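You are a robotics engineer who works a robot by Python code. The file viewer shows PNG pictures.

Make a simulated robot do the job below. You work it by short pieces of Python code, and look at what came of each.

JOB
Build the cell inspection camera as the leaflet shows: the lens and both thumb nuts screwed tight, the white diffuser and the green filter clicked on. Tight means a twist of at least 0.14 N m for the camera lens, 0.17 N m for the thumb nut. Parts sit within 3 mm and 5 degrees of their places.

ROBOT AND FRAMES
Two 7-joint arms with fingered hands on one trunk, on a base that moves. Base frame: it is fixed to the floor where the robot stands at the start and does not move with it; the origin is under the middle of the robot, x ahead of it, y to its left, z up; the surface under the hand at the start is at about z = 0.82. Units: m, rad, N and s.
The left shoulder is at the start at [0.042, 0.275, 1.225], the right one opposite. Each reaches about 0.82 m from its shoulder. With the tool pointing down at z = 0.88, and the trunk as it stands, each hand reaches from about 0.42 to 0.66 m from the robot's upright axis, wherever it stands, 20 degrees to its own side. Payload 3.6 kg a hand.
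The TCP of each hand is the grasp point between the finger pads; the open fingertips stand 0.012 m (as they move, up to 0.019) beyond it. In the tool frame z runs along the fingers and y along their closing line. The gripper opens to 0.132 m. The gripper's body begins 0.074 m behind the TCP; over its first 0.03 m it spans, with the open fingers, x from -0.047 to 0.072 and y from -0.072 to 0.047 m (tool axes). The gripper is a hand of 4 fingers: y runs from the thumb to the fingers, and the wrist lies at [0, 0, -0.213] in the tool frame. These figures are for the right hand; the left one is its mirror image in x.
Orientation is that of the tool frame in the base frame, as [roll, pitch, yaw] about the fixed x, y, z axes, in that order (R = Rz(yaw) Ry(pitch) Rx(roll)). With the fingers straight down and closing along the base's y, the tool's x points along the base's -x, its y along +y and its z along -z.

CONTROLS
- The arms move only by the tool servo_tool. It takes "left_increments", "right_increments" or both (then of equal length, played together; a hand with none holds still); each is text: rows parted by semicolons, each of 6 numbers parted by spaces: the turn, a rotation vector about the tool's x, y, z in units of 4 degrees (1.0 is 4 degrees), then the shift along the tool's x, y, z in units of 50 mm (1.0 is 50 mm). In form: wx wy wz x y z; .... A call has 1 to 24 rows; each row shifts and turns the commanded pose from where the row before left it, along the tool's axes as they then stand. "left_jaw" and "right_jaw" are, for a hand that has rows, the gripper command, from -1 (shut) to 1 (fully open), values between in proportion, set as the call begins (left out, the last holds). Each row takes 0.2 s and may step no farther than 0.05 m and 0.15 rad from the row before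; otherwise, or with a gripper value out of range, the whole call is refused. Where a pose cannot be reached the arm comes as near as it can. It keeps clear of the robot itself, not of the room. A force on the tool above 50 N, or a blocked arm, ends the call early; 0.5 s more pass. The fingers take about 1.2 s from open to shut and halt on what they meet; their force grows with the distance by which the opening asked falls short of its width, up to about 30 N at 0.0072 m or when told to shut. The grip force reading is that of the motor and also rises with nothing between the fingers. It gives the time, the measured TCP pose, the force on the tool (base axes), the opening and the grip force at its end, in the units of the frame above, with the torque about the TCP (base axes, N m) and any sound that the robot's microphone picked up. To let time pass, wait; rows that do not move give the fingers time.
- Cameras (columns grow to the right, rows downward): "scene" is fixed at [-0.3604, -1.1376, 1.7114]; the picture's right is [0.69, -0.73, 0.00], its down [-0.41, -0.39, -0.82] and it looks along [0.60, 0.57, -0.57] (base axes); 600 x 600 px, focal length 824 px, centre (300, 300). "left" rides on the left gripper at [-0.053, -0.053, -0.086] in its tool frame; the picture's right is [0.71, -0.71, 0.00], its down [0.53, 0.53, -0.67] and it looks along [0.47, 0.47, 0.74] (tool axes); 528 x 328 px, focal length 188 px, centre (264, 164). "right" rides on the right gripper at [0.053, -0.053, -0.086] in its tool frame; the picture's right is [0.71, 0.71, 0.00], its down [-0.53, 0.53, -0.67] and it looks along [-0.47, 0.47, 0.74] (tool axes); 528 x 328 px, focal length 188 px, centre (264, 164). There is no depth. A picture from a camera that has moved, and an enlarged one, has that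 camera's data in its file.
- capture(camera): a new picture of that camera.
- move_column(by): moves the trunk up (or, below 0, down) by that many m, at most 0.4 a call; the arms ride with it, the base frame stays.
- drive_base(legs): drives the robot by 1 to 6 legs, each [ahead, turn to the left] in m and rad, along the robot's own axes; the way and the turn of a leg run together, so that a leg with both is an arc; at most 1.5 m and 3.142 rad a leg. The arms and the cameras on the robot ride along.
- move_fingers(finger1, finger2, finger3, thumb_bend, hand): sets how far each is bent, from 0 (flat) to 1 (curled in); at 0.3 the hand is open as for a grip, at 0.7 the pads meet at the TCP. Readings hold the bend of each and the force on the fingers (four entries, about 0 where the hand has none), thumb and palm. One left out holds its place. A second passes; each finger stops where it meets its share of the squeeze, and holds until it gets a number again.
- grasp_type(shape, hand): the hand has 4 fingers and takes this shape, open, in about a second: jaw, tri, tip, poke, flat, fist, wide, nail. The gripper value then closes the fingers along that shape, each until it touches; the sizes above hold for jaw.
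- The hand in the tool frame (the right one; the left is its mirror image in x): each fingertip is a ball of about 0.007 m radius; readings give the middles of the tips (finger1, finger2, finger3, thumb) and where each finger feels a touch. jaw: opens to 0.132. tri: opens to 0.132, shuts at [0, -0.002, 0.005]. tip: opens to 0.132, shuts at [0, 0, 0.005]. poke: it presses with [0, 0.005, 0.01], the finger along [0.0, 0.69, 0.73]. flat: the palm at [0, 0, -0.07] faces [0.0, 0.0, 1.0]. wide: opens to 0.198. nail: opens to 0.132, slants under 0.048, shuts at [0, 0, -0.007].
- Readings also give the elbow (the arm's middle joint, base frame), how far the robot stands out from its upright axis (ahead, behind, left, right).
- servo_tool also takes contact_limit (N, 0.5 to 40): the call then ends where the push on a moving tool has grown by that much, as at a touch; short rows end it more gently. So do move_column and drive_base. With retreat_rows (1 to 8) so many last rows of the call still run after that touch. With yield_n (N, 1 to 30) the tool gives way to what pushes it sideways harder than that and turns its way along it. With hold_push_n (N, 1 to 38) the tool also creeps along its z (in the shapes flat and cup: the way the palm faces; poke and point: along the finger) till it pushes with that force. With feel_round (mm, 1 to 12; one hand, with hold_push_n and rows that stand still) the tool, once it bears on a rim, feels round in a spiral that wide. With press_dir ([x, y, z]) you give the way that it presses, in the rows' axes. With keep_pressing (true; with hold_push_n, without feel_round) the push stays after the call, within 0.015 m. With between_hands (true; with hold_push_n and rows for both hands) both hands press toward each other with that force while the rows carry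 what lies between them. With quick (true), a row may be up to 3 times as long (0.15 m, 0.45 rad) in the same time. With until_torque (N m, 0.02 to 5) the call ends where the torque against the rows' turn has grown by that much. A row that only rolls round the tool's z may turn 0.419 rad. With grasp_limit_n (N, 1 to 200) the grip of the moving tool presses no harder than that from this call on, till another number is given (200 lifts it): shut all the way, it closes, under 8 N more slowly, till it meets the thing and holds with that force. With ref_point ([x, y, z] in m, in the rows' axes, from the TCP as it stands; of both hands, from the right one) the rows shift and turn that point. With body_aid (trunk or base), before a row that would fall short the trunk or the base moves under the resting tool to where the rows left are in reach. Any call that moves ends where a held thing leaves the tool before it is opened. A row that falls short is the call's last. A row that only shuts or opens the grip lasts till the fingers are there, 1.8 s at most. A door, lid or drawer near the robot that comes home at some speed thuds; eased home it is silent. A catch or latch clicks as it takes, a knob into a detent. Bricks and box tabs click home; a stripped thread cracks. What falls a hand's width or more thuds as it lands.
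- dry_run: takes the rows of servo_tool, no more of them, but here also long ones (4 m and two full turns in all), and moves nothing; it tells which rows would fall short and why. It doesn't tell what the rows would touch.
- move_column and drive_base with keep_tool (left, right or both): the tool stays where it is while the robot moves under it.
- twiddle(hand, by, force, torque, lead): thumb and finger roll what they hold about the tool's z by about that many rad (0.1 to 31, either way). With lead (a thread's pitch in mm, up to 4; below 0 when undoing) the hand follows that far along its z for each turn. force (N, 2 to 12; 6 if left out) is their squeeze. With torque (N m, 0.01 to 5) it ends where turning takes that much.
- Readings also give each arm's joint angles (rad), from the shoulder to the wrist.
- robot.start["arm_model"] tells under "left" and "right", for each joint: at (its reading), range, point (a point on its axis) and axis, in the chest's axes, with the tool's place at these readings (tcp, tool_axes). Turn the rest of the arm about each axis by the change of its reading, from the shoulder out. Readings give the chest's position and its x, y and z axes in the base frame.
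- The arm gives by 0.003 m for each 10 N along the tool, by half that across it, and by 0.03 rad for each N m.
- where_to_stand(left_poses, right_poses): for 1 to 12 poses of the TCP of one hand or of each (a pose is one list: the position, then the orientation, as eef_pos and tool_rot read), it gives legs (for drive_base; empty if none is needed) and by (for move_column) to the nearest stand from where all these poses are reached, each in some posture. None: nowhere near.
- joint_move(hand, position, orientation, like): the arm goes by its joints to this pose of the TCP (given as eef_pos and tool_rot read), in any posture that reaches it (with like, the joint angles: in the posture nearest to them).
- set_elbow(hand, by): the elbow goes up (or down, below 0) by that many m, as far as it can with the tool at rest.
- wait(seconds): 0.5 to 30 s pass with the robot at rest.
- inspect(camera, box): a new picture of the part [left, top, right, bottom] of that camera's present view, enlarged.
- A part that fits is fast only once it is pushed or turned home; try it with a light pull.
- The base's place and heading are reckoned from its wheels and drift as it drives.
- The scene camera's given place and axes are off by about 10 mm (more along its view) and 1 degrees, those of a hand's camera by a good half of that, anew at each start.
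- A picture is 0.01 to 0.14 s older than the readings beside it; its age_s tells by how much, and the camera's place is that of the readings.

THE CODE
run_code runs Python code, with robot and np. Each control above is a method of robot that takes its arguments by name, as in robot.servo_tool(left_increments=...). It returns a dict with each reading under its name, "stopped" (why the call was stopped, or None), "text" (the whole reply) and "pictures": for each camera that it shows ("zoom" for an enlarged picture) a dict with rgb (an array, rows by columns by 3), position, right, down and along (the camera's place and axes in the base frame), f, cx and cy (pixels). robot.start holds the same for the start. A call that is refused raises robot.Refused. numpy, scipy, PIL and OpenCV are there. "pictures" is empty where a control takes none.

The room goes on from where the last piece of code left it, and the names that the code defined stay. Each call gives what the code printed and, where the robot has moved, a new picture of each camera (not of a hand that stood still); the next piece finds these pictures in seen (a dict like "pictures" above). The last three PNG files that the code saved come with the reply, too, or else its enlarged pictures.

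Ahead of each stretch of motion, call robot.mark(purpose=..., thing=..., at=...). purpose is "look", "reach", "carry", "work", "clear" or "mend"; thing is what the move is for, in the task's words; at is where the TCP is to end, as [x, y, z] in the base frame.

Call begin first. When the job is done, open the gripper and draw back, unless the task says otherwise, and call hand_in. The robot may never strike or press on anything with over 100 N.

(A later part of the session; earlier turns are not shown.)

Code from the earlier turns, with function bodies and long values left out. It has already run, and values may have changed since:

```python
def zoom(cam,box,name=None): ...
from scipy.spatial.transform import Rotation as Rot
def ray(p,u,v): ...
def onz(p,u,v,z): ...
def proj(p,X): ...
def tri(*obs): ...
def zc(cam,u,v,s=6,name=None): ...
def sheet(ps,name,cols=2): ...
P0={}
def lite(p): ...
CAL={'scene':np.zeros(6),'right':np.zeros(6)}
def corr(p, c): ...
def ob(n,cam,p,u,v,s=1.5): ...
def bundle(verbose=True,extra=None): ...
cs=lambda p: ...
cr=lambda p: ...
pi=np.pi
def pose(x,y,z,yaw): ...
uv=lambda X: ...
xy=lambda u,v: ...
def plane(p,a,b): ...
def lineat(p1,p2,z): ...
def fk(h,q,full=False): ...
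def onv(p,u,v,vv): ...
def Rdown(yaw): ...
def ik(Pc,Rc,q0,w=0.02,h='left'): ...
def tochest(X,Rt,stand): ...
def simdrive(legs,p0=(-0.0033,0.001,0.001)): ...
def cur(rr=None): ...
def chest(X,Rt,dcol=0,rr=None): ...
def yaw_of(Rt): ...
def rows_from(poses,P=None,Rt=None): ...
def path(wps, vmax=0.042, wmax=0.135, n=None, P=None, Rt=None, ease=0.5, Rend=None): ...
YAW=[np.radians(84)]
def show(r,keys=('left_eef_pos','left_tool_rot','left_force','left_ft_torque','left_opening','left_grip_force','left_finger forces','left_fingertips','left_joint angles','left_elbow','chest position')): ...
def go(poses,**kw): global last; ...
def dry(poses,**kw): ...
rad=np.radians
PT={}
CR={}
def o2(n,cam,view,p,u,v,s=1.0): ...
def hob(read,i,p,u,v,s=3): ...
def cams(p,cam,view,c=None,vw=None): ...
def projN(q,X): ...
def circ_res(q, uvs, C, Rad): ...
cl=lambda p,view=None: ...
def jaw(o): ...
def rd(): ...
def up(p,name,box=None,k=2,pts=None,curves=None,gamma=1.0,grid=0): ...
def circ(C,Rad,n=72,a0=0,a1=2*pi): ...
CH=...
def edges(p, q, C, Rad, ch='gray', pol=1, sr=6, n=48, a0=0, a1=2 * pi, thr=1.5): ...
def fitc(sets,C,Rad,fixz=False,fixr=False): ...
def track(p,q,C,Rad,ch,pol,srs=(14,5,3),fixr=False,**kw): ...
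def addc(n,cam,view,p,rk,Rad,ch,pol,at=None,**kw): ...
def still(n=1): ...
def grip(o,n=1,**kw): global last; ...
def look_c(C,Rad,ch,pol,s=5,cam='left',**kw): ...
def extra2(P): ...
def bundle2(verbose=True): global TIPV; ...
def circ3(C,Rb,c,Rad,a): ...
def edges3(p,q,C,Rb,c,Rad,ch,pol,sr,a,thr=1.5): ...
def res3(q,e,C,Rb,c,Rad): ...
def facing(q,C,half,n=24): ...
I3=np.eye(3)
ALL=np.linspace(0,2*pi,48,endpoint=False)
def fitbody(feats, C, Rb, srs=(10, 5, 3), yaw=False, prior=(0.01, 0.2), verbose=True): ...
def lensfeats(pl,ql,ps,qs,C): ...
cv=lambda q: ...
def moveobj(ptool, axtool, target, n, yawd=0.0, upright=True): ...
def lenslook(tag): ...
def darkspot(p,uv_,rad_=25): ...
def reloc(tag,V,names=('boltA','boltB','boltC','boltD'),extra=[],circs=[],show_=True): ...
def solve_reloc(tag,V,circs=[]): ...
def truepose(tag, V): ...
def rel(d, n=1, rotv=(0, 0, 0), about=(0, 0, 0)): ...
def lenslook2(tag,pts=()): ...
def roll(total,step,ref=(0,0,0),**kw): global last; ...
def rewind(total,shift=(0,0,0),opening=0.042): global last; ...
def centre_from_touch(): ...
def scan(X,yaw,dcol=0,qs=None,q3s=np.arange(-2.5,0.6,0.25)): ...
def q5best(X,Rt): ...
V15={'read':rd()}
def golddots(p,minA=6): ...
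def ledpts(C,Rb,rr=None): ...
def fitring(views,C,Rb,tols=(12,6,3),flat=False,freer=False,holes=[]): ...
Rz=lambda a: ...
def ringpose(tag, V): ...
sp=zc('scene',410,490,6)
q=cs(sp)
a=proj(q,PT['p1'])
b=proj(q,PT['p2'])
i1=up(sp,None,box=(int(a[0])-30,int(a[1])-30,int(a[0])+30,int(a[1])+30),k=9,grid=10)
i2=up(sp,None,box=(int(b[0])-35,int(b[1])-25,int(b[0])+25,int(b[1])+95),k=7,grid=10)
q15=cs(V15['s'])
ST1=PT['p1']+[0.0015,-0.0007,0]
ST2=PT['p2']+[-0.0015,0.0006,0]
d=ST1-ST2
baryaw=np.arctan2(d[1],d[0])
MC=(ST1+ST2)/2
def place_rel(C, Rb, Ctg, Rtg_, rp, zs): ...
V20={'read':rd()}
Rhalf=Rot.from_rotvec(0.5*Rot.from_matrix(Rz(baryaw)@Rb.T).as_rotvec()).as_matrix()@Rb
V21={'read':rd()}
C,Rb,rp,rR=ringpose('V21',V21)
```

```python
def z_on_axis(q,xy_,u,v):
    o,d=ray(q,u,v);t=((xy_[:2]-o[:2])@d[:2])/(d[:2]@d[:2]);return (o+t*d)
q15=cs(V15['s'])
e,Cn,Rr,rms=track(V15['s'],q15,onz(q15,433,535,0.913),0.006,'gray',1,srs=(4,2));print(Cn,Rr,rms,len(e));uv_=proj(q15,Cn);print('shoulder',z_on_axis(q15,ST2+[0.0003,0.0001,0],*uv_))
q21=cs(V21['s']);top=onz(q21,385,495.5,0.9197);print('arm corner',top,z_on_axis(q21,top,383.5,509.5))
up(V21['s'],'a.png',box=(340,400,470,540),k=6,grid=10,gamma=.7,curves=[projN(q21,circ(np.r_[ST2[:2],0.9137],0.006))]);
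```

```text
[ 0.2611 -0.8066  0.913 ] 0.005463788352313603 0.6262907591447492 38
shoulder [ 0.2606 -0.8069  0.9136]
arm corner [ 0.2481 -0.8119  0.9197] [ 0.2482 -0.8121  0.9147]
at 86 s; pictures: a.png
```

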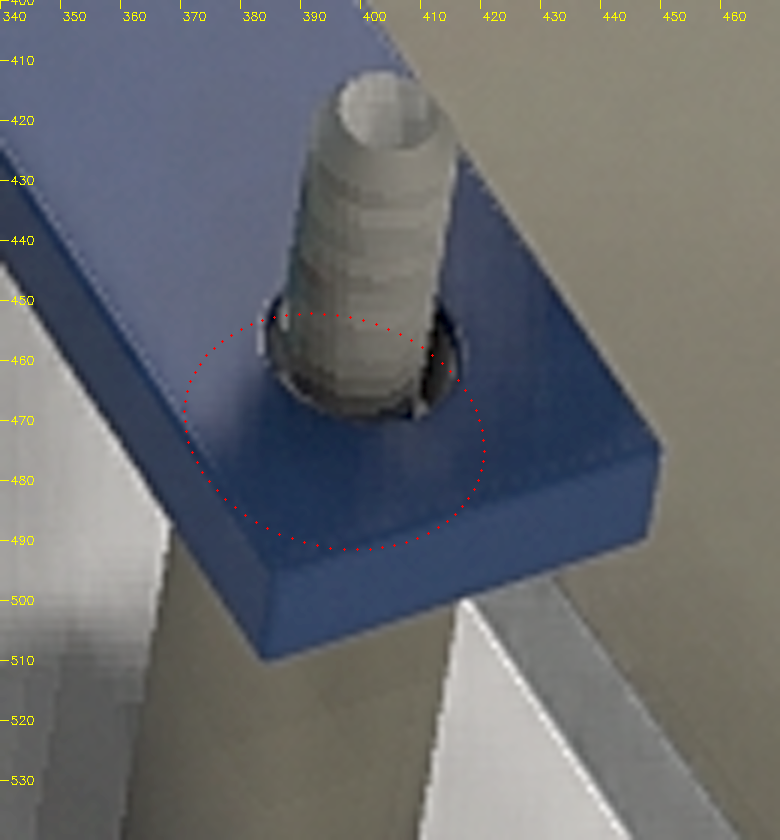

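```python
CAL['left']=CAL['left']+np.array([0,0,0,-0.00085,-0.00074,-0.00066])
robot.mark(purpose="clear",thing="blue ring light",at=[0.283,-0.758,0.965])
last=robot.grasp_type(shape='tip',hand='left');show(last);print(last['left_bend'])
N1=PT['nut1'].copy()
P,Rt=cur()
ph=path([(P[0],P[1]+0.002,0.958,YAW[0]+rad(3)),(*xy(0.19,0.53),0.982,rad(140)),(*xy(0.225,0.36),0.972,rad(185)),(*xy(0.265,0.20),0.955,rad(215)),(*xy(0.34,0.075),0.925,rad(220)),(N1[0],N1[1],0.875,rad(220))],vmax=0.042);dry(ph[:24])
for p_,R_ in ph: print(uv(p_),round(p_[2],3),round(np.degrees(yaw_of(R_))))
up(zc('scene',410,470,3),'a.png',k=1.5)
```

```text
t 86.7 stopped None
  left_eef_pos [0.2822, -0.7589, 0.9197]
  left_tool_rot [3.132, -0.024, 1.94]
  left_force [0.5, -0.4, 0.2]
  left_ft_torque [-0.01, 0.01, 0.0]
  left_opening 0.1242
  left_grip_force 0.1
  left_finger forces [0.0, 0.0, 0.0, 0.1, 0.0, 0.0]
  left_fingertips [[-0.0921, -0.0001, -0.0059], [-0.0002, 0.0705, 0.005], [0.0925, 0.0005, -0.0063], [0.0, -0.0694, 0.0061]]
  left_joint angles [1.009, 0.557, -1.361, 1.108, -1.845, 1.176, -0.325]
  left_elbow [0.466, -0.5774, 1.2591]
  chest position [0.1241, -0.2371, 1.3831]
[0.1, 0.32, 0.1, 0.32]
24 rows: every row is in reach
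left fingertips at the last pose, as now bent (base frame): [[0.764, -0.261, 0.913], [0.646, -0.267, 0.899], [0.62, -0.382, 0.913], [0.738, -0.376, 0.899]]
[0.1779 0.6164] 0.945 113
[0.1779 0.6124] 0.966 116
[0.179  0.6026] 0.979 119
[0.181  0.5874] 0.985 124
[0.1839 0.5677] 0.987 130
[0.1875 0.545 ] 0.984 136
[0.1915 0.5211] 0.981 142
[0.1958 0.4976] 0.978 149
[0.2004 0.4743] 0.977 155
[0.2054 0.4505] 0.975 162
[0.2108 0.4254] 0.975 169
[0.2167 0.3983] 0.974 176
[0.2233 0.368 ] 0.972 -177
[0.2305 0.3338] 0.97 -169
[0.2387 0.2964] 0.967 -161
[0.2482 0.2575] 0.962 -153
[0.259  0.2188] 0.958 -147
[0.2715 0.1815] 0.952 -143
[0.2856 0.1473] 0.947 -141
[0.3017 0.1177] 0.941 -140
[0.3197 0.0935] 0.933 -140
[0.3396 0.0753] 0.925 -140
[0.3612 0.0628] 0.916 -140
[0.3838 0.0544] 0.906 -140
[0.4068 0.0488] 0.896 -140
[0.4299 0.0448] 0.885 -140
[0.453  0.0415] 0.875 -140
at 87 s; pictures: scene, left, a.png
```

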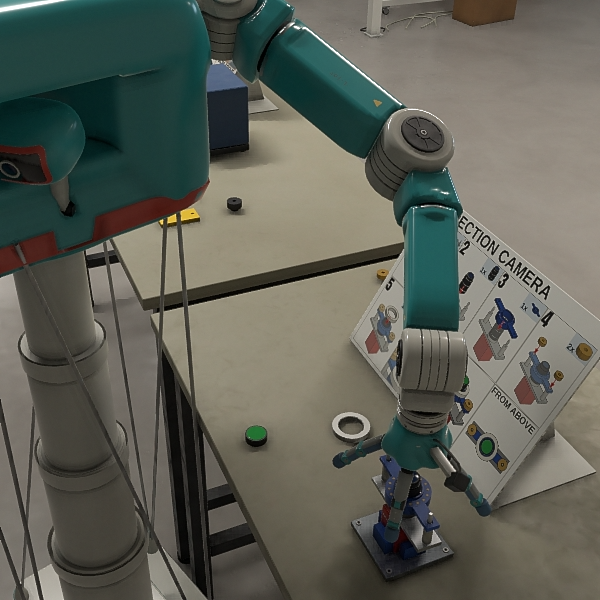

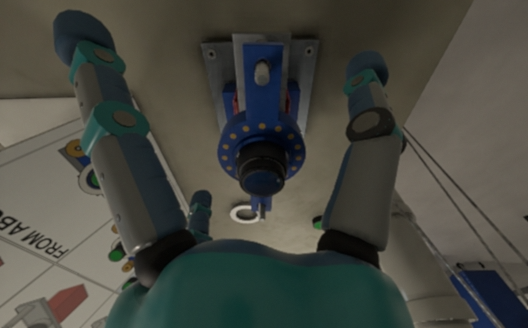

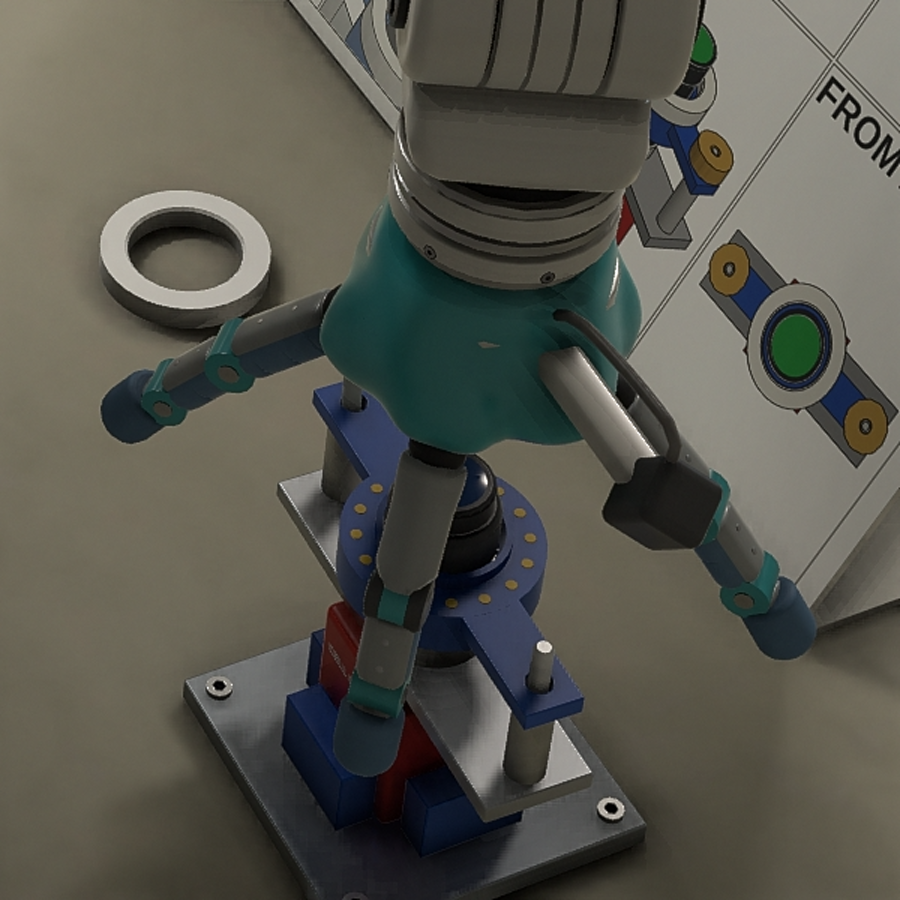

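```python
ph=path([(P[0],P[1]+0.002,0.958,YAW[0]+rad(6)),(*xy(0.19,0.53),0.98,rad(135)),(*xy(0.225,0.36),0.972,rad(180)),(*xy(0.265,0.20),0.955,rad(212)),(*xy(0.34,0.075),0.925,rad(220)),(N1[0],N1[1],0.875,rad(220))],vmax=0.046,wmax=0.14,ease=0.35);dry(ph[:24]);print(len(ph))
assert len(ph)<=24
for p_,R_ in ph[:6]: print(uv(p_),round(p_[2],3),round(np.degrees(yaw_of(R_))))
robot.mark(purpose="reach",thing="thumb nut",at=[float(N1[0]),float(N1[1]),0.835])
go(ph)
V22={'read':rd()}
V22['l'],e,C,Rr,rms=look_c(N1,CR['nhole'],'gold',-1,s=5,srs=(16,8,4));print(C,Rr,rms,len(e))
up(V22['l'],'a.png',curves=[e]);
```

```text
24 rows: every row is in reach
left fingertips at the last pose, as now bent (base frame): [[0.832, -0.276, 0.882], [0.715, -0.282, 0.868], [0.689, -0.397, 0.882], [0.807, -0.391, 0.868]]
24
[0.1777 0.6166] 0.951 116
[0.1789 0.6048] 0.971 121
[0.1823 0.5799] 0.98 126
[0.1872 0.5477] 0.981 132
[0.1925 0.5151] 0.979 138
[0.1976 0.4862] 0.978 144
t 92.4 stopped None
  left_eef_pos [0.7614, -0.3363, 0.8771]
  left_tool_rot [3.138, -0.006, -2.44]
  left_force [0.0, -0.9, -0.2]
  left_ft_torque [0.02, 0.02, -0.02]
  left_opening 0.1301
  left_grip_force 0.1
  left_finger forces [0.1, 0.1, 0.1, 0.1, 0.0, 0.1]
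  left_fingertips [[-0.0971, 0.0001, -0.01], [0.0001, 0.0723, 0.0044], [0.096, -0.0001, -0.0092], [-0.0001, -0.0713, 0.0045]]
  left_joint angles [0.316, 1.618, -1.946, 1.566, -2.334, -0.103, 1.646]
  left_elbow [0.7119, -0.3478, 1.375]
  chest position [0.1249, -0.2355, 1.383]
 > left joints allow a turn about the tool's z of: [5.061, -1.745]
  err [0.     0.0026 0.0021] rows 24
Traceback (most recent call last):
  File "code25", line 29, in track
    e=edges(p,q,C,Rad,ch,pol,sr,**kw);C,Rad,res=fitc([(q,e)],C,Rad,fixz=True,fixr=fixr)
                                                ~~~~^^^^^^^^^^^^^^^^^^^^^^^^^^^^^^^^^^^
  File "code25", line 24, in fitc
    s=least_squares(f,[*C,Rad],x_scale=1e-3,loss='cauchy',f_scale=0.7)
  File "code25", line 23, in f
    return np.concatenate([circ_res(q,e,Cc,rr) for q,e in sets]+[[(x[2]-C[2])*1,(x[3]-Rad)*1]])
                           ~~~~~~~~^^^^^^^^^^^
  File "code22", line 22, in circ_res
    d=q['along']+np.outer((uvs[:,0]-q['cx'])/q['f'],q['right'])+np.outer((uvs[:,1]-q['cy'])/q['f'],q['down'])
                           ~~~^^^^^
IndexError: too many indices for array: array is 1-dimensional, but 2 were indexed
at 92 s; pictures: scene, left, 238_zoom.png
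```

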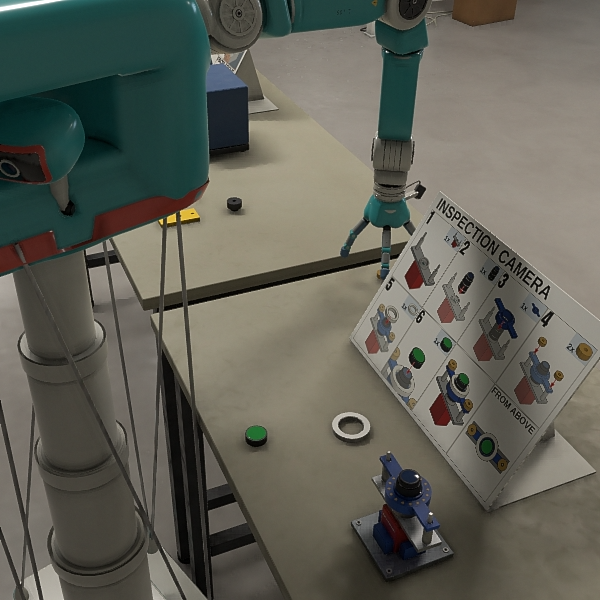

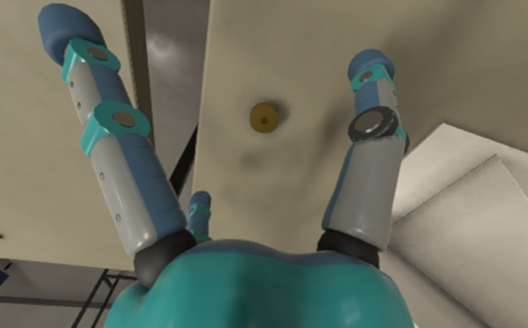

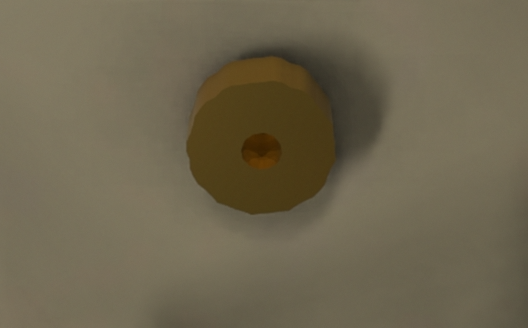

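```python
V22['l']=zc('left',264,118,6);q=cl(V22['l'])
CH['rg']=lambda im:3*(im[...,0]-im[...,1])
e,C,Rr,rms=track(V22['l'],q,onz(q,*np.array([264,175.]),0.834),CR['nhole'],'rg',1,srs=(10,5,3));print(C,Rr,rms,len(e),cur()[0])
e2,C2,R2,rms=track(V22['l'],q,C,0.0122,'gold',1,srs=(6,4),a0=rad(100),a1=rad(260));print(C2,R2,rms,len(e2))
up(V22['l'],'a.png',k=2,gamma=.6,curves=[e,e2,projN(q,circ(np.r_[C[:2],0.825],0.0122))],grid=50)
NUT=C.copy()
P,Rt=cur();Rn=Rdown(rad(220))
pdn=[(np.r_[P[:2]+(NUT[:2]-P[:2])*min(1,k/2),P[2]+(0.8348-P[2])*k/4],Rn) for k in range(1,5)];dry(pdn)
def backpath(P,Rt,y0,tg,psi,zh):
    YAW_=YAW[0];YAW[0]=y0
    u0,v0=uv(P)
    w=[(P[0]-0.004,P[1]+0.002,0.865,y0)]+([(*xy(0.44,0.055),0.905,y0)] if u0>0.5 else [])+[(*xy(0.335,0.085),0.925,y0+0.1*(psi-y0)),(*xy(0.265,0.20),0.95,y0+0.3*(psi-y0)),(*xy(0.225,0.38),0.975,y0+0.7*(psi-y0)),(tg[0],tg[1],zh,psi)]
    o=path(w,vmax=0.042,P=P,Rt=Rt);YAW[0]=YAW_;return o
pb=backpath(pdn[-1][0],Rn,rad(220),ST1,rad(265),0.965);print(len(pb));dry(pdn[-1:]+pb)
```

```text
[ 0.7636 -0.3386  0.834 ] 0.0032642119834122747 0.4858866825782939 44 [ 0.7614 -0.3363  0.8771]
[ 0.764  -0.3386  0.834 ] 0.01234817301729313 0.7797090845333343 45
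4 rows: every row is in reach
left fingertips at the last pose, as now bent (base frame): [[0.837, -0.276, 0.842], [0.717, -0.283, 0.827], [0.689, -0.4, 0.84], [0.809, -0.394, 0.827]]
18
19 rows: every row is in reach
left fingertips at the last pose, as now bent (base frame): [[0.312, -0.61, 0.969], [0.232, -0.7, 0.954], [0.295, -0.802, 0.968], [0.375, -0.713, 0.954]]
at 92 s; pictures: scene, a.png
```

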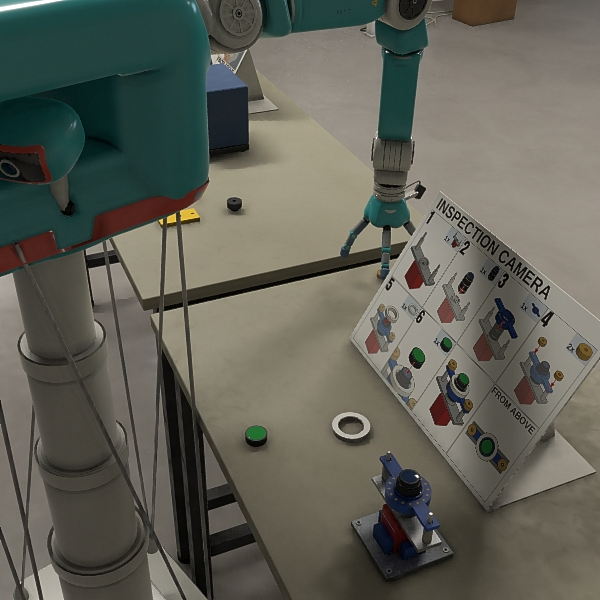

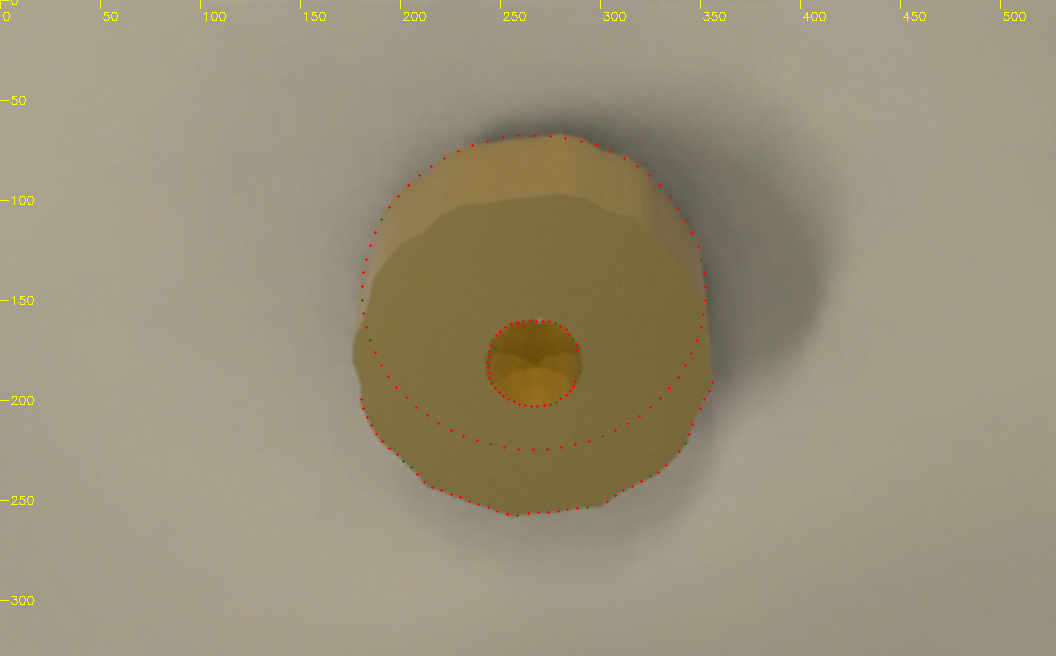

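```python
pdn=[(np.r_[P[:2]+(NUT[:2]-P[:2])*min(1,k/2),P[2]+(0.8348-P[2])*t],Rn) for k,t in zip(range(1,6),(0.15,0.4,0.68,0.9,1))]
go(pdn,left_jaw=jaw(0.04))
def nutlook(tag,guess_tool=(0,0,0.0005),s=6):
    P,Rt=cur();V={'read':rd()};p0=robot.capture(camera='left')['pictures']['left'];G=P+Rt@np.array(guess_tool)
    u,v=proj(cl(p0),G);V['l']=zc('left',u,v-3,s);return V
V23=nutlook('V23');q=cl(V23['l'])
up(V23['l'],'a.png',k=2,gamma=.7,grid=50,curves=[projN(q,circ(NUT,0.00326)),projN(q,circ(NUT,0.0123))],pts=[proj(q,np.r_[cur()[0][:2],0.834])]);
```

```text
t 93.8 stopped None
  left_eef_pos [0.7617, -0.3378, 0.8328]
  left_tool_rot [-3.139, 0.006, -2.44]
  left_force [0.0, 0.3, 1.6]
  left_ft_torque [0.06, 0.07, -0.04]
  left_opening 0.0625
  left_grip_force 0.0
  left_finger forces [0.0, 1.7, 0.1, 0.1, 0.1, 0.0]
  left_fingertips [[-0.0971, 0.0001, -0.01], [0.0004, 0.0346, 0.007], [0.096, -0.0001, -0.0092], [0.0001, -0.0431, 0.0049]]
  left_joint angles [0.258, 1.478, -1.906, 1.412, -2.281, -0.112, 1.627]
  left_elbow [0.7071, -0.352, 1.3309]
  chest position [0.1246, -0.2359, 1.383]
 > left joints allow a turn about the tool's z of: [5.061, -1.745]
  err [-0.0019  0.0008 -0.002 ] rows 5
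at 94 s; pictures: scene, left, a.png
```

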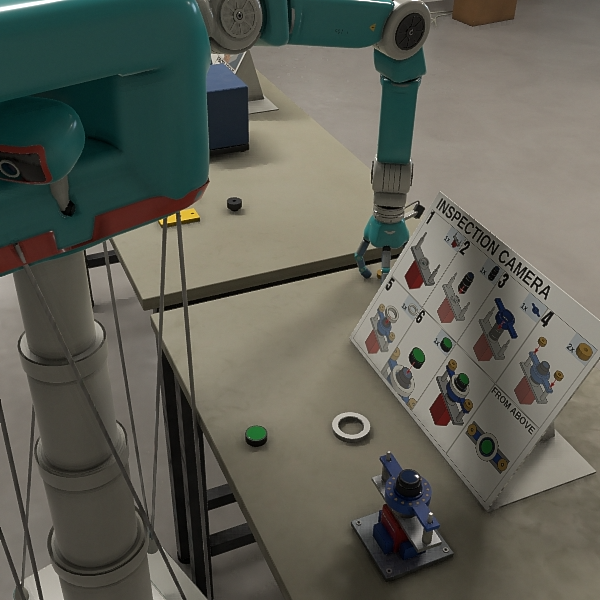

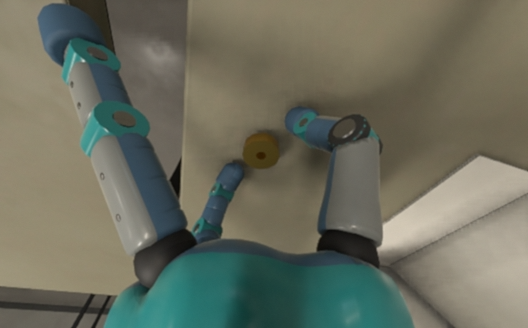

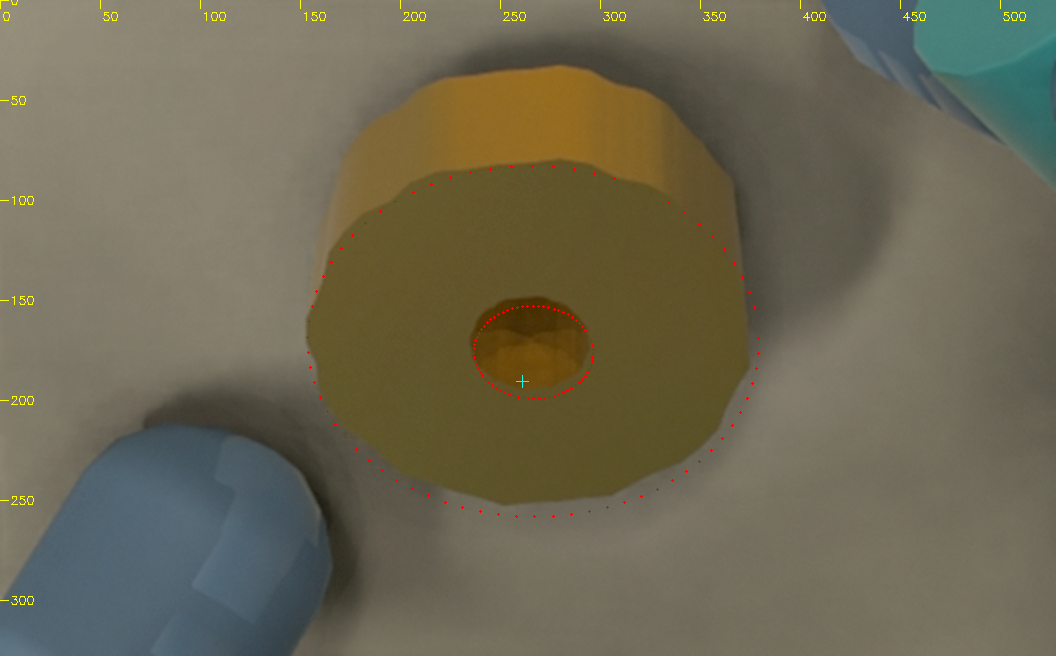

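```python
def nut_in_tool(V,at,zt,verbose=True):
    P,Rt=cur(V['read']);q=cl(V['l']);qq=dict(q);Fl=np.diag([1,-1,-1.])
    qq['position']=Fl@Rt.T@(q['position']-P)
    for k in ('right','down','along'): qq[k]=Fl@Rt.T@q[k]
    e,C,Rr,rms=track(V['l'],qq,onz(qq,*at,-zt),CR['nhole'],'rg',0,srs=(6,4,3))
    if verbose: print('hole in tool',Fl@C,'r',round(Rr,5),round(rms,2),len(e))
    return Fl@C,qq,e
c,qq,e=nut_in_tool(V23,(264.5,171),0.0003)
P,Rt=cur();d=Rt@np.array([c[0],c[1],0]);d[2]=0.002;print(d)
go([(P+d,Rt)]*3,left_jaw=jaw(0.036))
V24=nutlook('V24',guess_tool=(0,0,0.002));q=cl(V24['l'])
up(V24['l'],'a.png',k=2,gamma=.7,grid=50,pts=[proj(q,cur()[0]+[0,0,-0.0023])]);
```

```text
hole in tool [-0.0007 -0.0013  0.0003] r 0.00328 0.42 48
[ 0.0014 -0.0005  0.002 ]
t 95.3 stopped None
  left_eef_pos [0.7642, -0.3382, 0.8341]
  left_tool_rot [-3.139, 0.006, -2.44]
  left_force [-0.5, 0.8, 0.0]
  left_ft_torque [0.0, 0.0, -0.01]
  left_opening 0.0344
  left_grip_force 0.1
  left_finger forces [0.1, 0.0, 0.0, 0.0, 0.1, 0.0]
  left_fingertips [[-0.096, 0.0004, -0.0087], [0.0005, 0.0232, 0.0056], [0.0964, 0.0002, -0.0101], [0.0001, -0.0244, 0.0047]]
  left_joint angles [0.269, 1.48, -1.92, 1.408, -2.283, -0.12, 1.634]
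  left_elbow [0.7064, -0.3544, 1.3322]
  chest position [0.1245, -0.2367, 1.3826]
 > left joints allow a turn about the tool's z of: [5.061, -1.745]
  err [ 0.0011  0.0001 -0.0007] rows 3
at 95 s; pictures: scene, left, a.png
```

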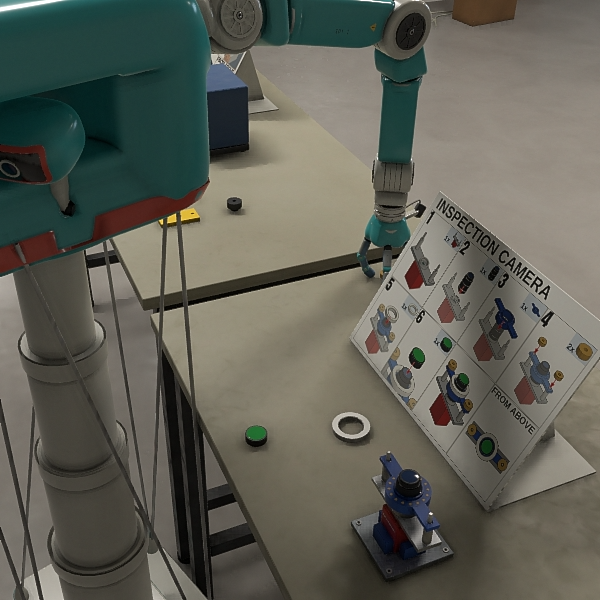

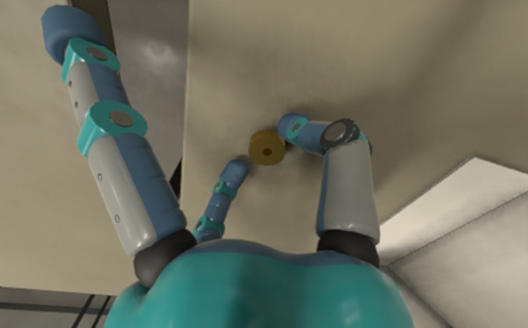

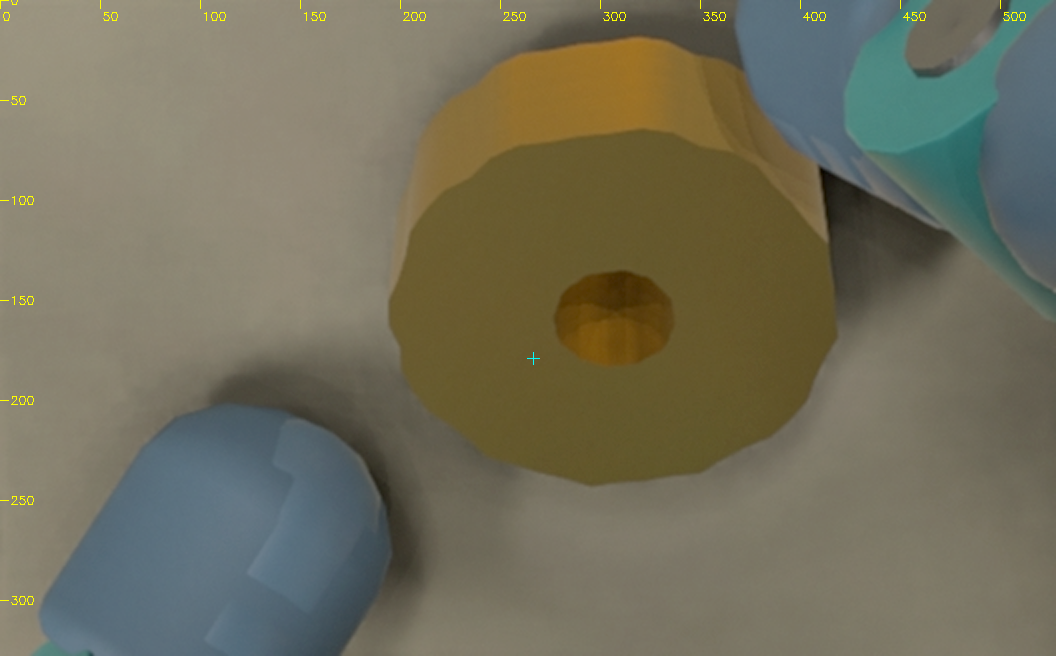

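```python
c,qq,e=nut_in_tool(V24,(307.5,158.5),0.0015)
P,Rt=cur();d=Rt@np.array([c[0],c[1],0]);d[2]=0.0;print(d)
go([(P+d,Rt)]*2)
grip(None,grasp_limit_n=8);print(last['left_touch'])
V25=nutlook('V25',guess_tool=(0,0,0.002));q=cl(V25['l'])
up(V25['l'],'a.png',k=2,gamma=.7,grid=50,pts=[proj(q,cur()[0]+[0,0,-0.0015])]);
```

```text
hole in tool [ 0.0008 -0.0056  0.0015] r 0.00328 0.42 48
[ 0.003  -0.0048  0.    ]
t 96.7 stopped None
  left_eef_pos [0.7677, -0.3442, 0.8334]
  left_tool_rot [-3.138, 0.004, -2.442]
  left_force [0.4, -0.4, -0.7]
  left_ft_torque [-0.01, 0.01, 0.02]
  left_opening 0.0355
  left_grip_force 0.1
  left_finger forces [0.0, 0.1, 0.0, 0.1, 0.0, 0.0]
  left_fingertips [[-0.096, 0.0004, -0.0087], [-0.0002, 0.0237, 0.0045], [0.0964, 0.0002, -0.0101], [0.0001, -0.0244, 0.0047]]
  left_joint angles [0.309, 1.471, -1.969, 1.395, -2.292, -0.133, 1.662]
  left_elbow [0.7058, -0.3578, 1.3316]
  chest position [0.1245, -0.2366, 1.3826]
 > left joints allow a turn about the tool's z of: [5.061, -1.745]
  err [ 0.0005 -0.0012 -0.0007] rows 2
t 98.2 stopped None
  left_eef_pos [0.7675, -0.3446, 0.8332]
  left_tool_rot [-3.139, 0.004, -2.441]
  left_force [0.9, 0.1, 0.0]
  left_ft_torque [-0.01, 0.0, 0.0]
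  left_opening 0.0208
  left_grip_force 7.3
  left_finger forces [0.0, 6.9, 0.2, 0.1, 6.9, 0.0]
  left_fingertips [[-0.0889, -0.0005, -0.0035], [0.0002, 0.0169, 0.0055], [0.089, -0.0001, -0.0039], [0.0003, -0.0157, 0.0044]]
  left_joint angles [0.309, 1.471, -1.969, 1.393, -2.292, -0.133, 1.662]
  left_elbow [0.7058, -0.3578, 1.3316]
  chest position [0.1245, -0.2367, 1.3826]
 > left joints allow a turn about the tool's z of: [5.061, -1.745]
[None, [-0.0001, 0.0131, 0.0053], None, [0.0003, -0.0108, 0.0047]]
at 98 s; pictures: scene, left, a.png
```

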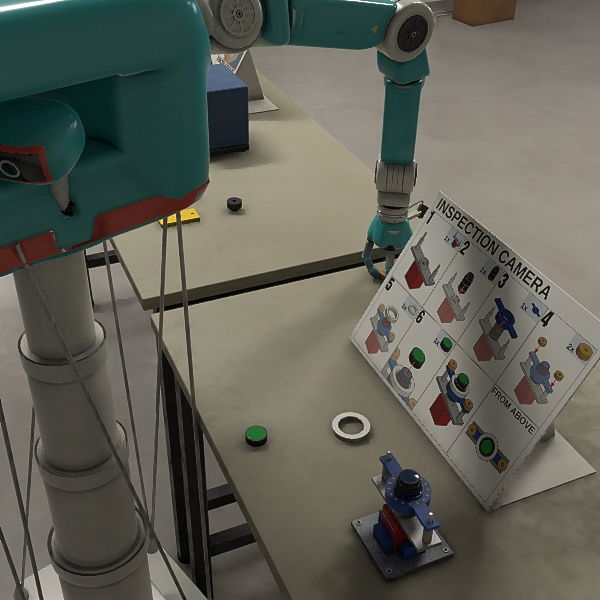

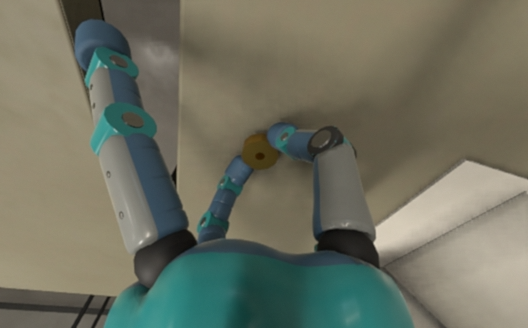

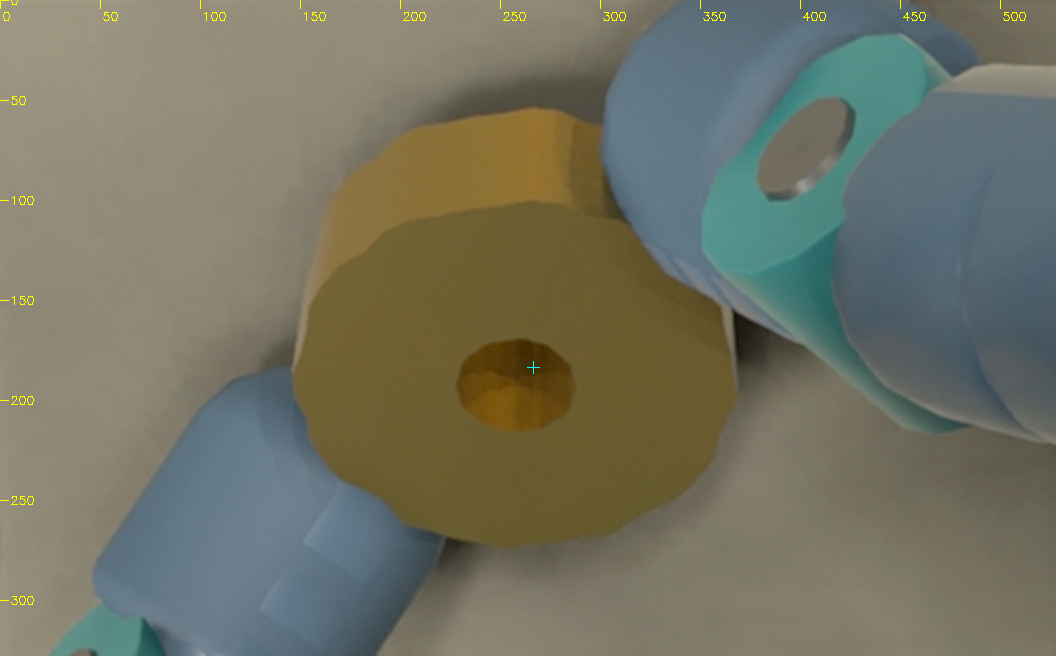

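```python
c,qq,e=nut_in_tool(V25,(258,192.5),0.0005)
P,Rt=cur();psi=rad(275)
NP=np.array([c[0],c[1],0.0005]);tg=ST1[:2]-(Rdown(psi)@NP)[:2]
pb=backpath(P,Rt,YAW[0],tg,psi,0.958);dry(pb)
for p_,R_ in pb: print(uv(p_),round(p_[2],3),round(np.degrees(yaw_of(R_))))
```

```text
hole in tool [-0.0003  0.0011  0.0005] r 0.00333 0.49 47
18 rows: every row is in reach
left fingertips at the last pose, as now bent (base frame): [[0.298, -0.616, 0.961], [0.288, -0.706, 0.953], [0.313, -0.794, 0.962], [0.321, -0.704, 0.953]]
[0.4574 0.044 ] 0.862 -140
[0.4436 0.0458] 0.885 -139
[0.418  0.0511] 0.902 -138
[0.3833 0.0614] 0.914 -137
[0.3449 0.0788] 0.923 -135
[0.3116 0.1055] 0.931 -132
[0.2871 0.1414] 0.939 -129
[0.2699 0.1841] 0.947 -125
[0.257  0.2295] 0.956 -120
[0.2464 0.275 ] 0.964 -114
[0.2372 0.3197] 0.97 -109
[0.2287 0.3623] 0.974 -103
[0.2202 0.4021] 0.975 -99
[0.2116 0.4388] 0.973 -95
[0.2033 0.4723] 0.97 -92
[0.1954 0.503 ] 0.966 -90
[0.1878 0.5317] 0.962 -87
[0.1805 0.5594] 0.958 -85
at 98 s; pictures: scene
```

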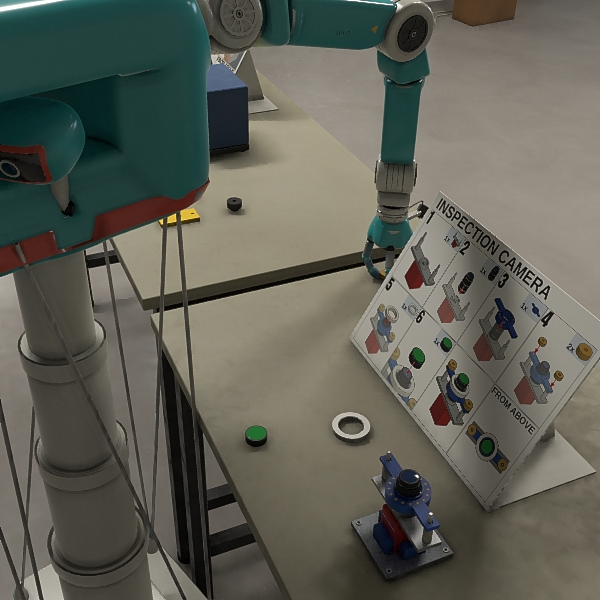

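```python
robot.mark(purpose="carry",thing="thumb nut",at=[float(tg[0]),float(tg[1]),0.94])
go(pb);print(last['left_touch'])
V26=nutlook('V26',guess_tool=(0,0,0.002),s=5);V26['s']=zc('scene',392,455,6)
up(V26['l'],'a.png',k=2,gamma=.7,grid=50,pts=[proj(cl(V26['l']),ST1)]);up(V26['s'],'b.png',k=1.6,gamma=.7,grid=50,pts=[proj(cs(V26['s']),ST1)]);
```

```text
t 102.6 stopped None
  left_eef_pos [0.3053, -0.7052, 0.9578]
  left_tool_rot [-3.138, 0.003, -1.487]
  left_force [0.6, -0.7, -0.2]
  left_ft_torque [0.02, 0.0, 0.0]
  left_opening 0.0207
  left_grip_force 8.0
  left_finger forces [0.0, 6.7, 0.0, 0.0, 6.7, 0.0]
  left_fingertips [[-0.0771, -0.0001, 0.0039], [0.0002, 0.0169, 0.0055], [0.0755, -0.0005, 0.003], [0.0002, -0.0154, 0.0052]]
  left_joint angles [0.641, 0.599, -0.806, 1.536, -2.272, 1.583, 2.557]
  left_elbow [0.5144, -0.5081, 1.1885]
  chest position [0.1247, -0.2368, 1.3829]
 > left joints allow a turn about the tool's z of: [5.76, -0.873]
  err [-0.0012  0.0019 -0.0002] rows 18
[None, [0.0002, 0.0134, 0.005], None, [-0.0006, -0.011, 0.0053]]
at 103 s; pictures: scene, left, a.png, b.png
```

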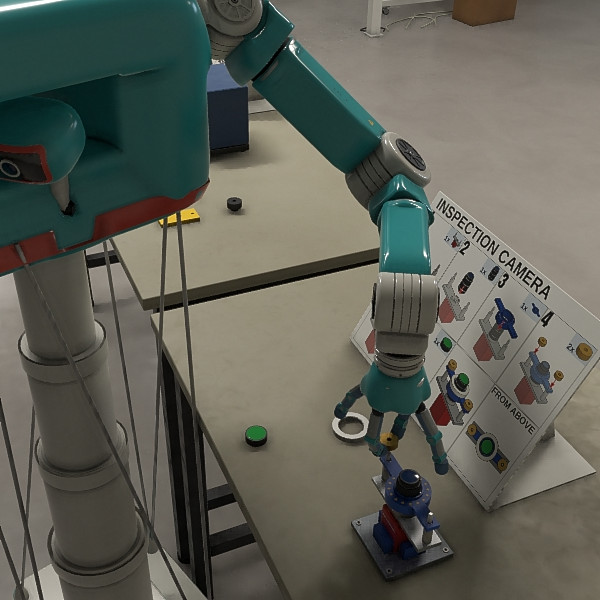

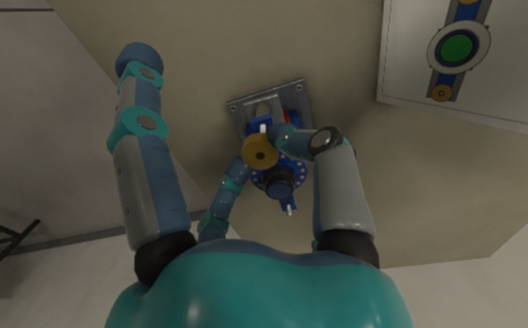

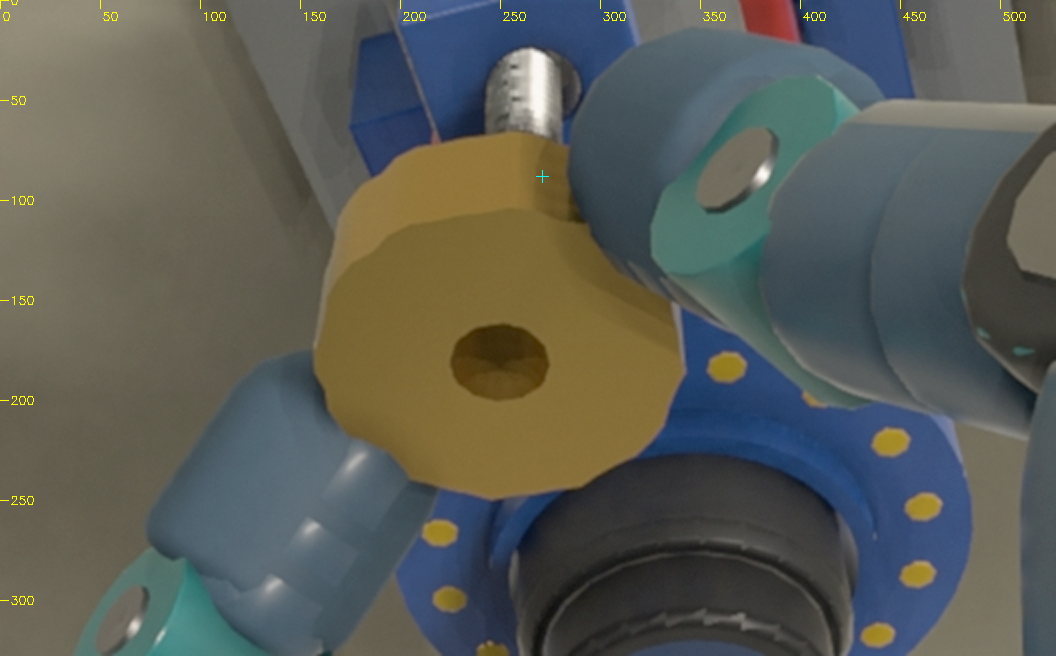

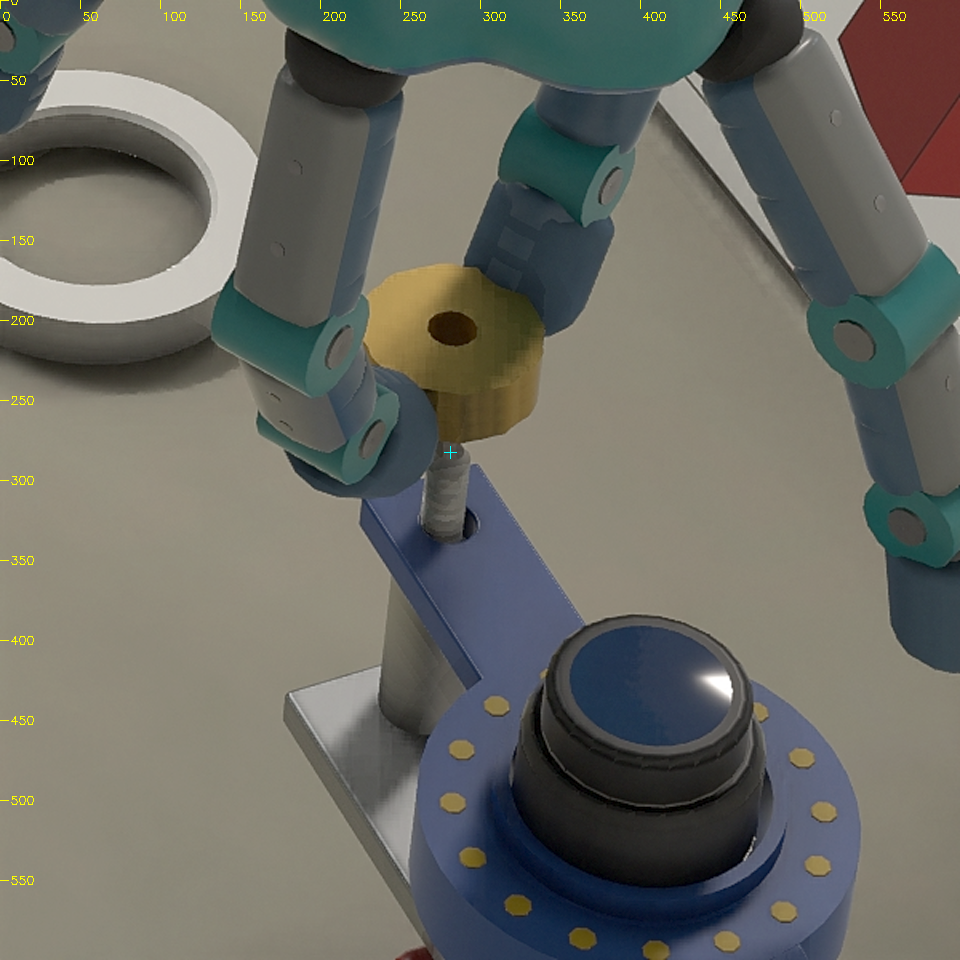

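```python
qs=cs(V26['s'])
RW,RWR,_=fitring([(V26['s'],qs)],np.r_[MC[:2],0.9197],Rz(baryaw),flat=True)
L=ledpts(RW,RWR)
for i in range(16): PT['led%d'%i]=L[i]
def reloc2(tag,V,bolts=('boltA','boltB','boltC','boltD')):
    reloc(tag,V,names=bolts)
    p0=robot.capture(camera='left')['pictures']['left'];u,v=proj(cl(p0),RW)
    if 0<u<528 and 0<v<328:
        p=zc('left',u,v,5);V['ring']=p;d=golddots(p);base=list(V['obs'])
        for tol in (12,4):
            pr=projN(cl(p,tag),L);m=[]
            for i in range(16):
                dd=np.linalg.norm(d[:,:2]-pr[i],axis=1);j=dd.argmin()
                if dd[j]<tol: m.append((i,j))
            if m:
                med=np.median([d[j,2] for i,j in m]);V['obs']=base+[('led%d'%i,p,d[j,:2]) for i,j in m if d[j,2]>0.72*med]
            solve_reloc(tag,V)
reloc2('V26',V26,('boltB','boltD'))
ql=cl(V26['l'],'V26')
X,dd=tri((ql,250,180.5),(qs,282.5,205));print('nut top',X,dd,'off',(X-ST1)*1000)
Pt,Rtt=truepose('V26',V26);print('in tool',Rtt.T@(X-Pt),Pt,Rot.from_matrix(Rtt).as_euler('xyz'))
F=[(V26['l'],ql,(0,0,0),0.00328,'gray',-1,ALL),(V26['s'],qs,(0,0,0),0.00328,'gray',-1,ALL),
   (V26['l'],ql,(0,0,0),0.01225,'gold',1,facing(ql,X,1.5)+pi),(V26['s'],qs,(0,0,0),0.01225,'gold',1,facing(qs,X,1.5)+pi),
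   (V26['l'],ql,(0,0,-0.009),0.01225,'gold',1,facing(ql,X,1.0)),(V26['s'],qs,(0,0,-0.009),0.01225,'gold',1,facing(qs,X,1.2))]
C,Rb,E=fitbody(F,X,I3,srs=(5,4,3));print('bottom off',(C-Rb[:,2]*0.014-ST1)*1000)
cv=lambda q:[projN(q,circ3(C,Rb,(0,0,-h),rr,ALL)) for h,rr in [(0,0.00328),(0,0.01225),(0.009,0.01225)]]+[projN(q,circ(np.r_[ST1[:2],0.9197],0.003)),projN(q,circ(ST1,0.002))]
up(V26['l'],'a.png',k=2,gamma=.7,curves=cv(ql));up(V26['s'],'b.png',box=(200,140,380,360),k=4,gamma=.7,curves=cv(qs));
```

```text
ring C [ 0.2828 -0.7576  0.9197] yaw 65.42 axis [-0. -0.  1.] r 0.02431 n [12] rms px 0.13
V26 view corr [-0.37  1.44  0.91  0.89  0.13  0.27] ['boltB', 'boltD'] [ 0.1 -0.1 -0.   0.1] []
V26 view corr [-2.18  0.46 -0.52  1.25 -0.39  0.3 ] ['boltB', 'boltD', 'led3', 'led4', 'led10', 'led11', 'led12', 'led13', 'led15'] [-0.3 -0.1  0.2  0.8 -0.6  0.3 -0.  -0.1  0.3 -0.4  0.1 -0.1  0.3 -0.3  0.2 -0.1 -0.2  0.1] []
V26 view corr [-2.18  0.46 -0.52  1.25 -0.39  0.3 ] ['boltB', 'boltD', 'led3', 'led4', 'led10', 'led11', 'led12', 'led13', 'led15'] [-0.3 -0.1  0.2  0.8 -0.6  0.3 -0.  -0.1  0.3 -0.4  0.1 -0.1  0.3 -0.3  0.2 -0.1 -0.2  0.1] []
nut top [ 0.3045 -0.7055  0.9552] [0.0, 0.0] off [-0.9139  1.4157 22.7944]
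in tool [-0.0008  0.0016  0.0023] [ 0.3062 -0.7061  0.9575] [-3.1395  0.0015 -1.4863]
C [ 0.3044 -0.7056  0.9553] axis [0.0044 0.0053 1.    ] tilt deg 0.39 sd [0.03 0.03 0.03 8.42 9.1  0.1 ] [(48, 0.2), (48, 0.02), (21, 0.7), (19, 0.48), (17, 0.76), (11, 0.49)]
bottom off [-1.0783  1.2271  8.842 ]
at 103 s; pictures: a.png, b.png
```

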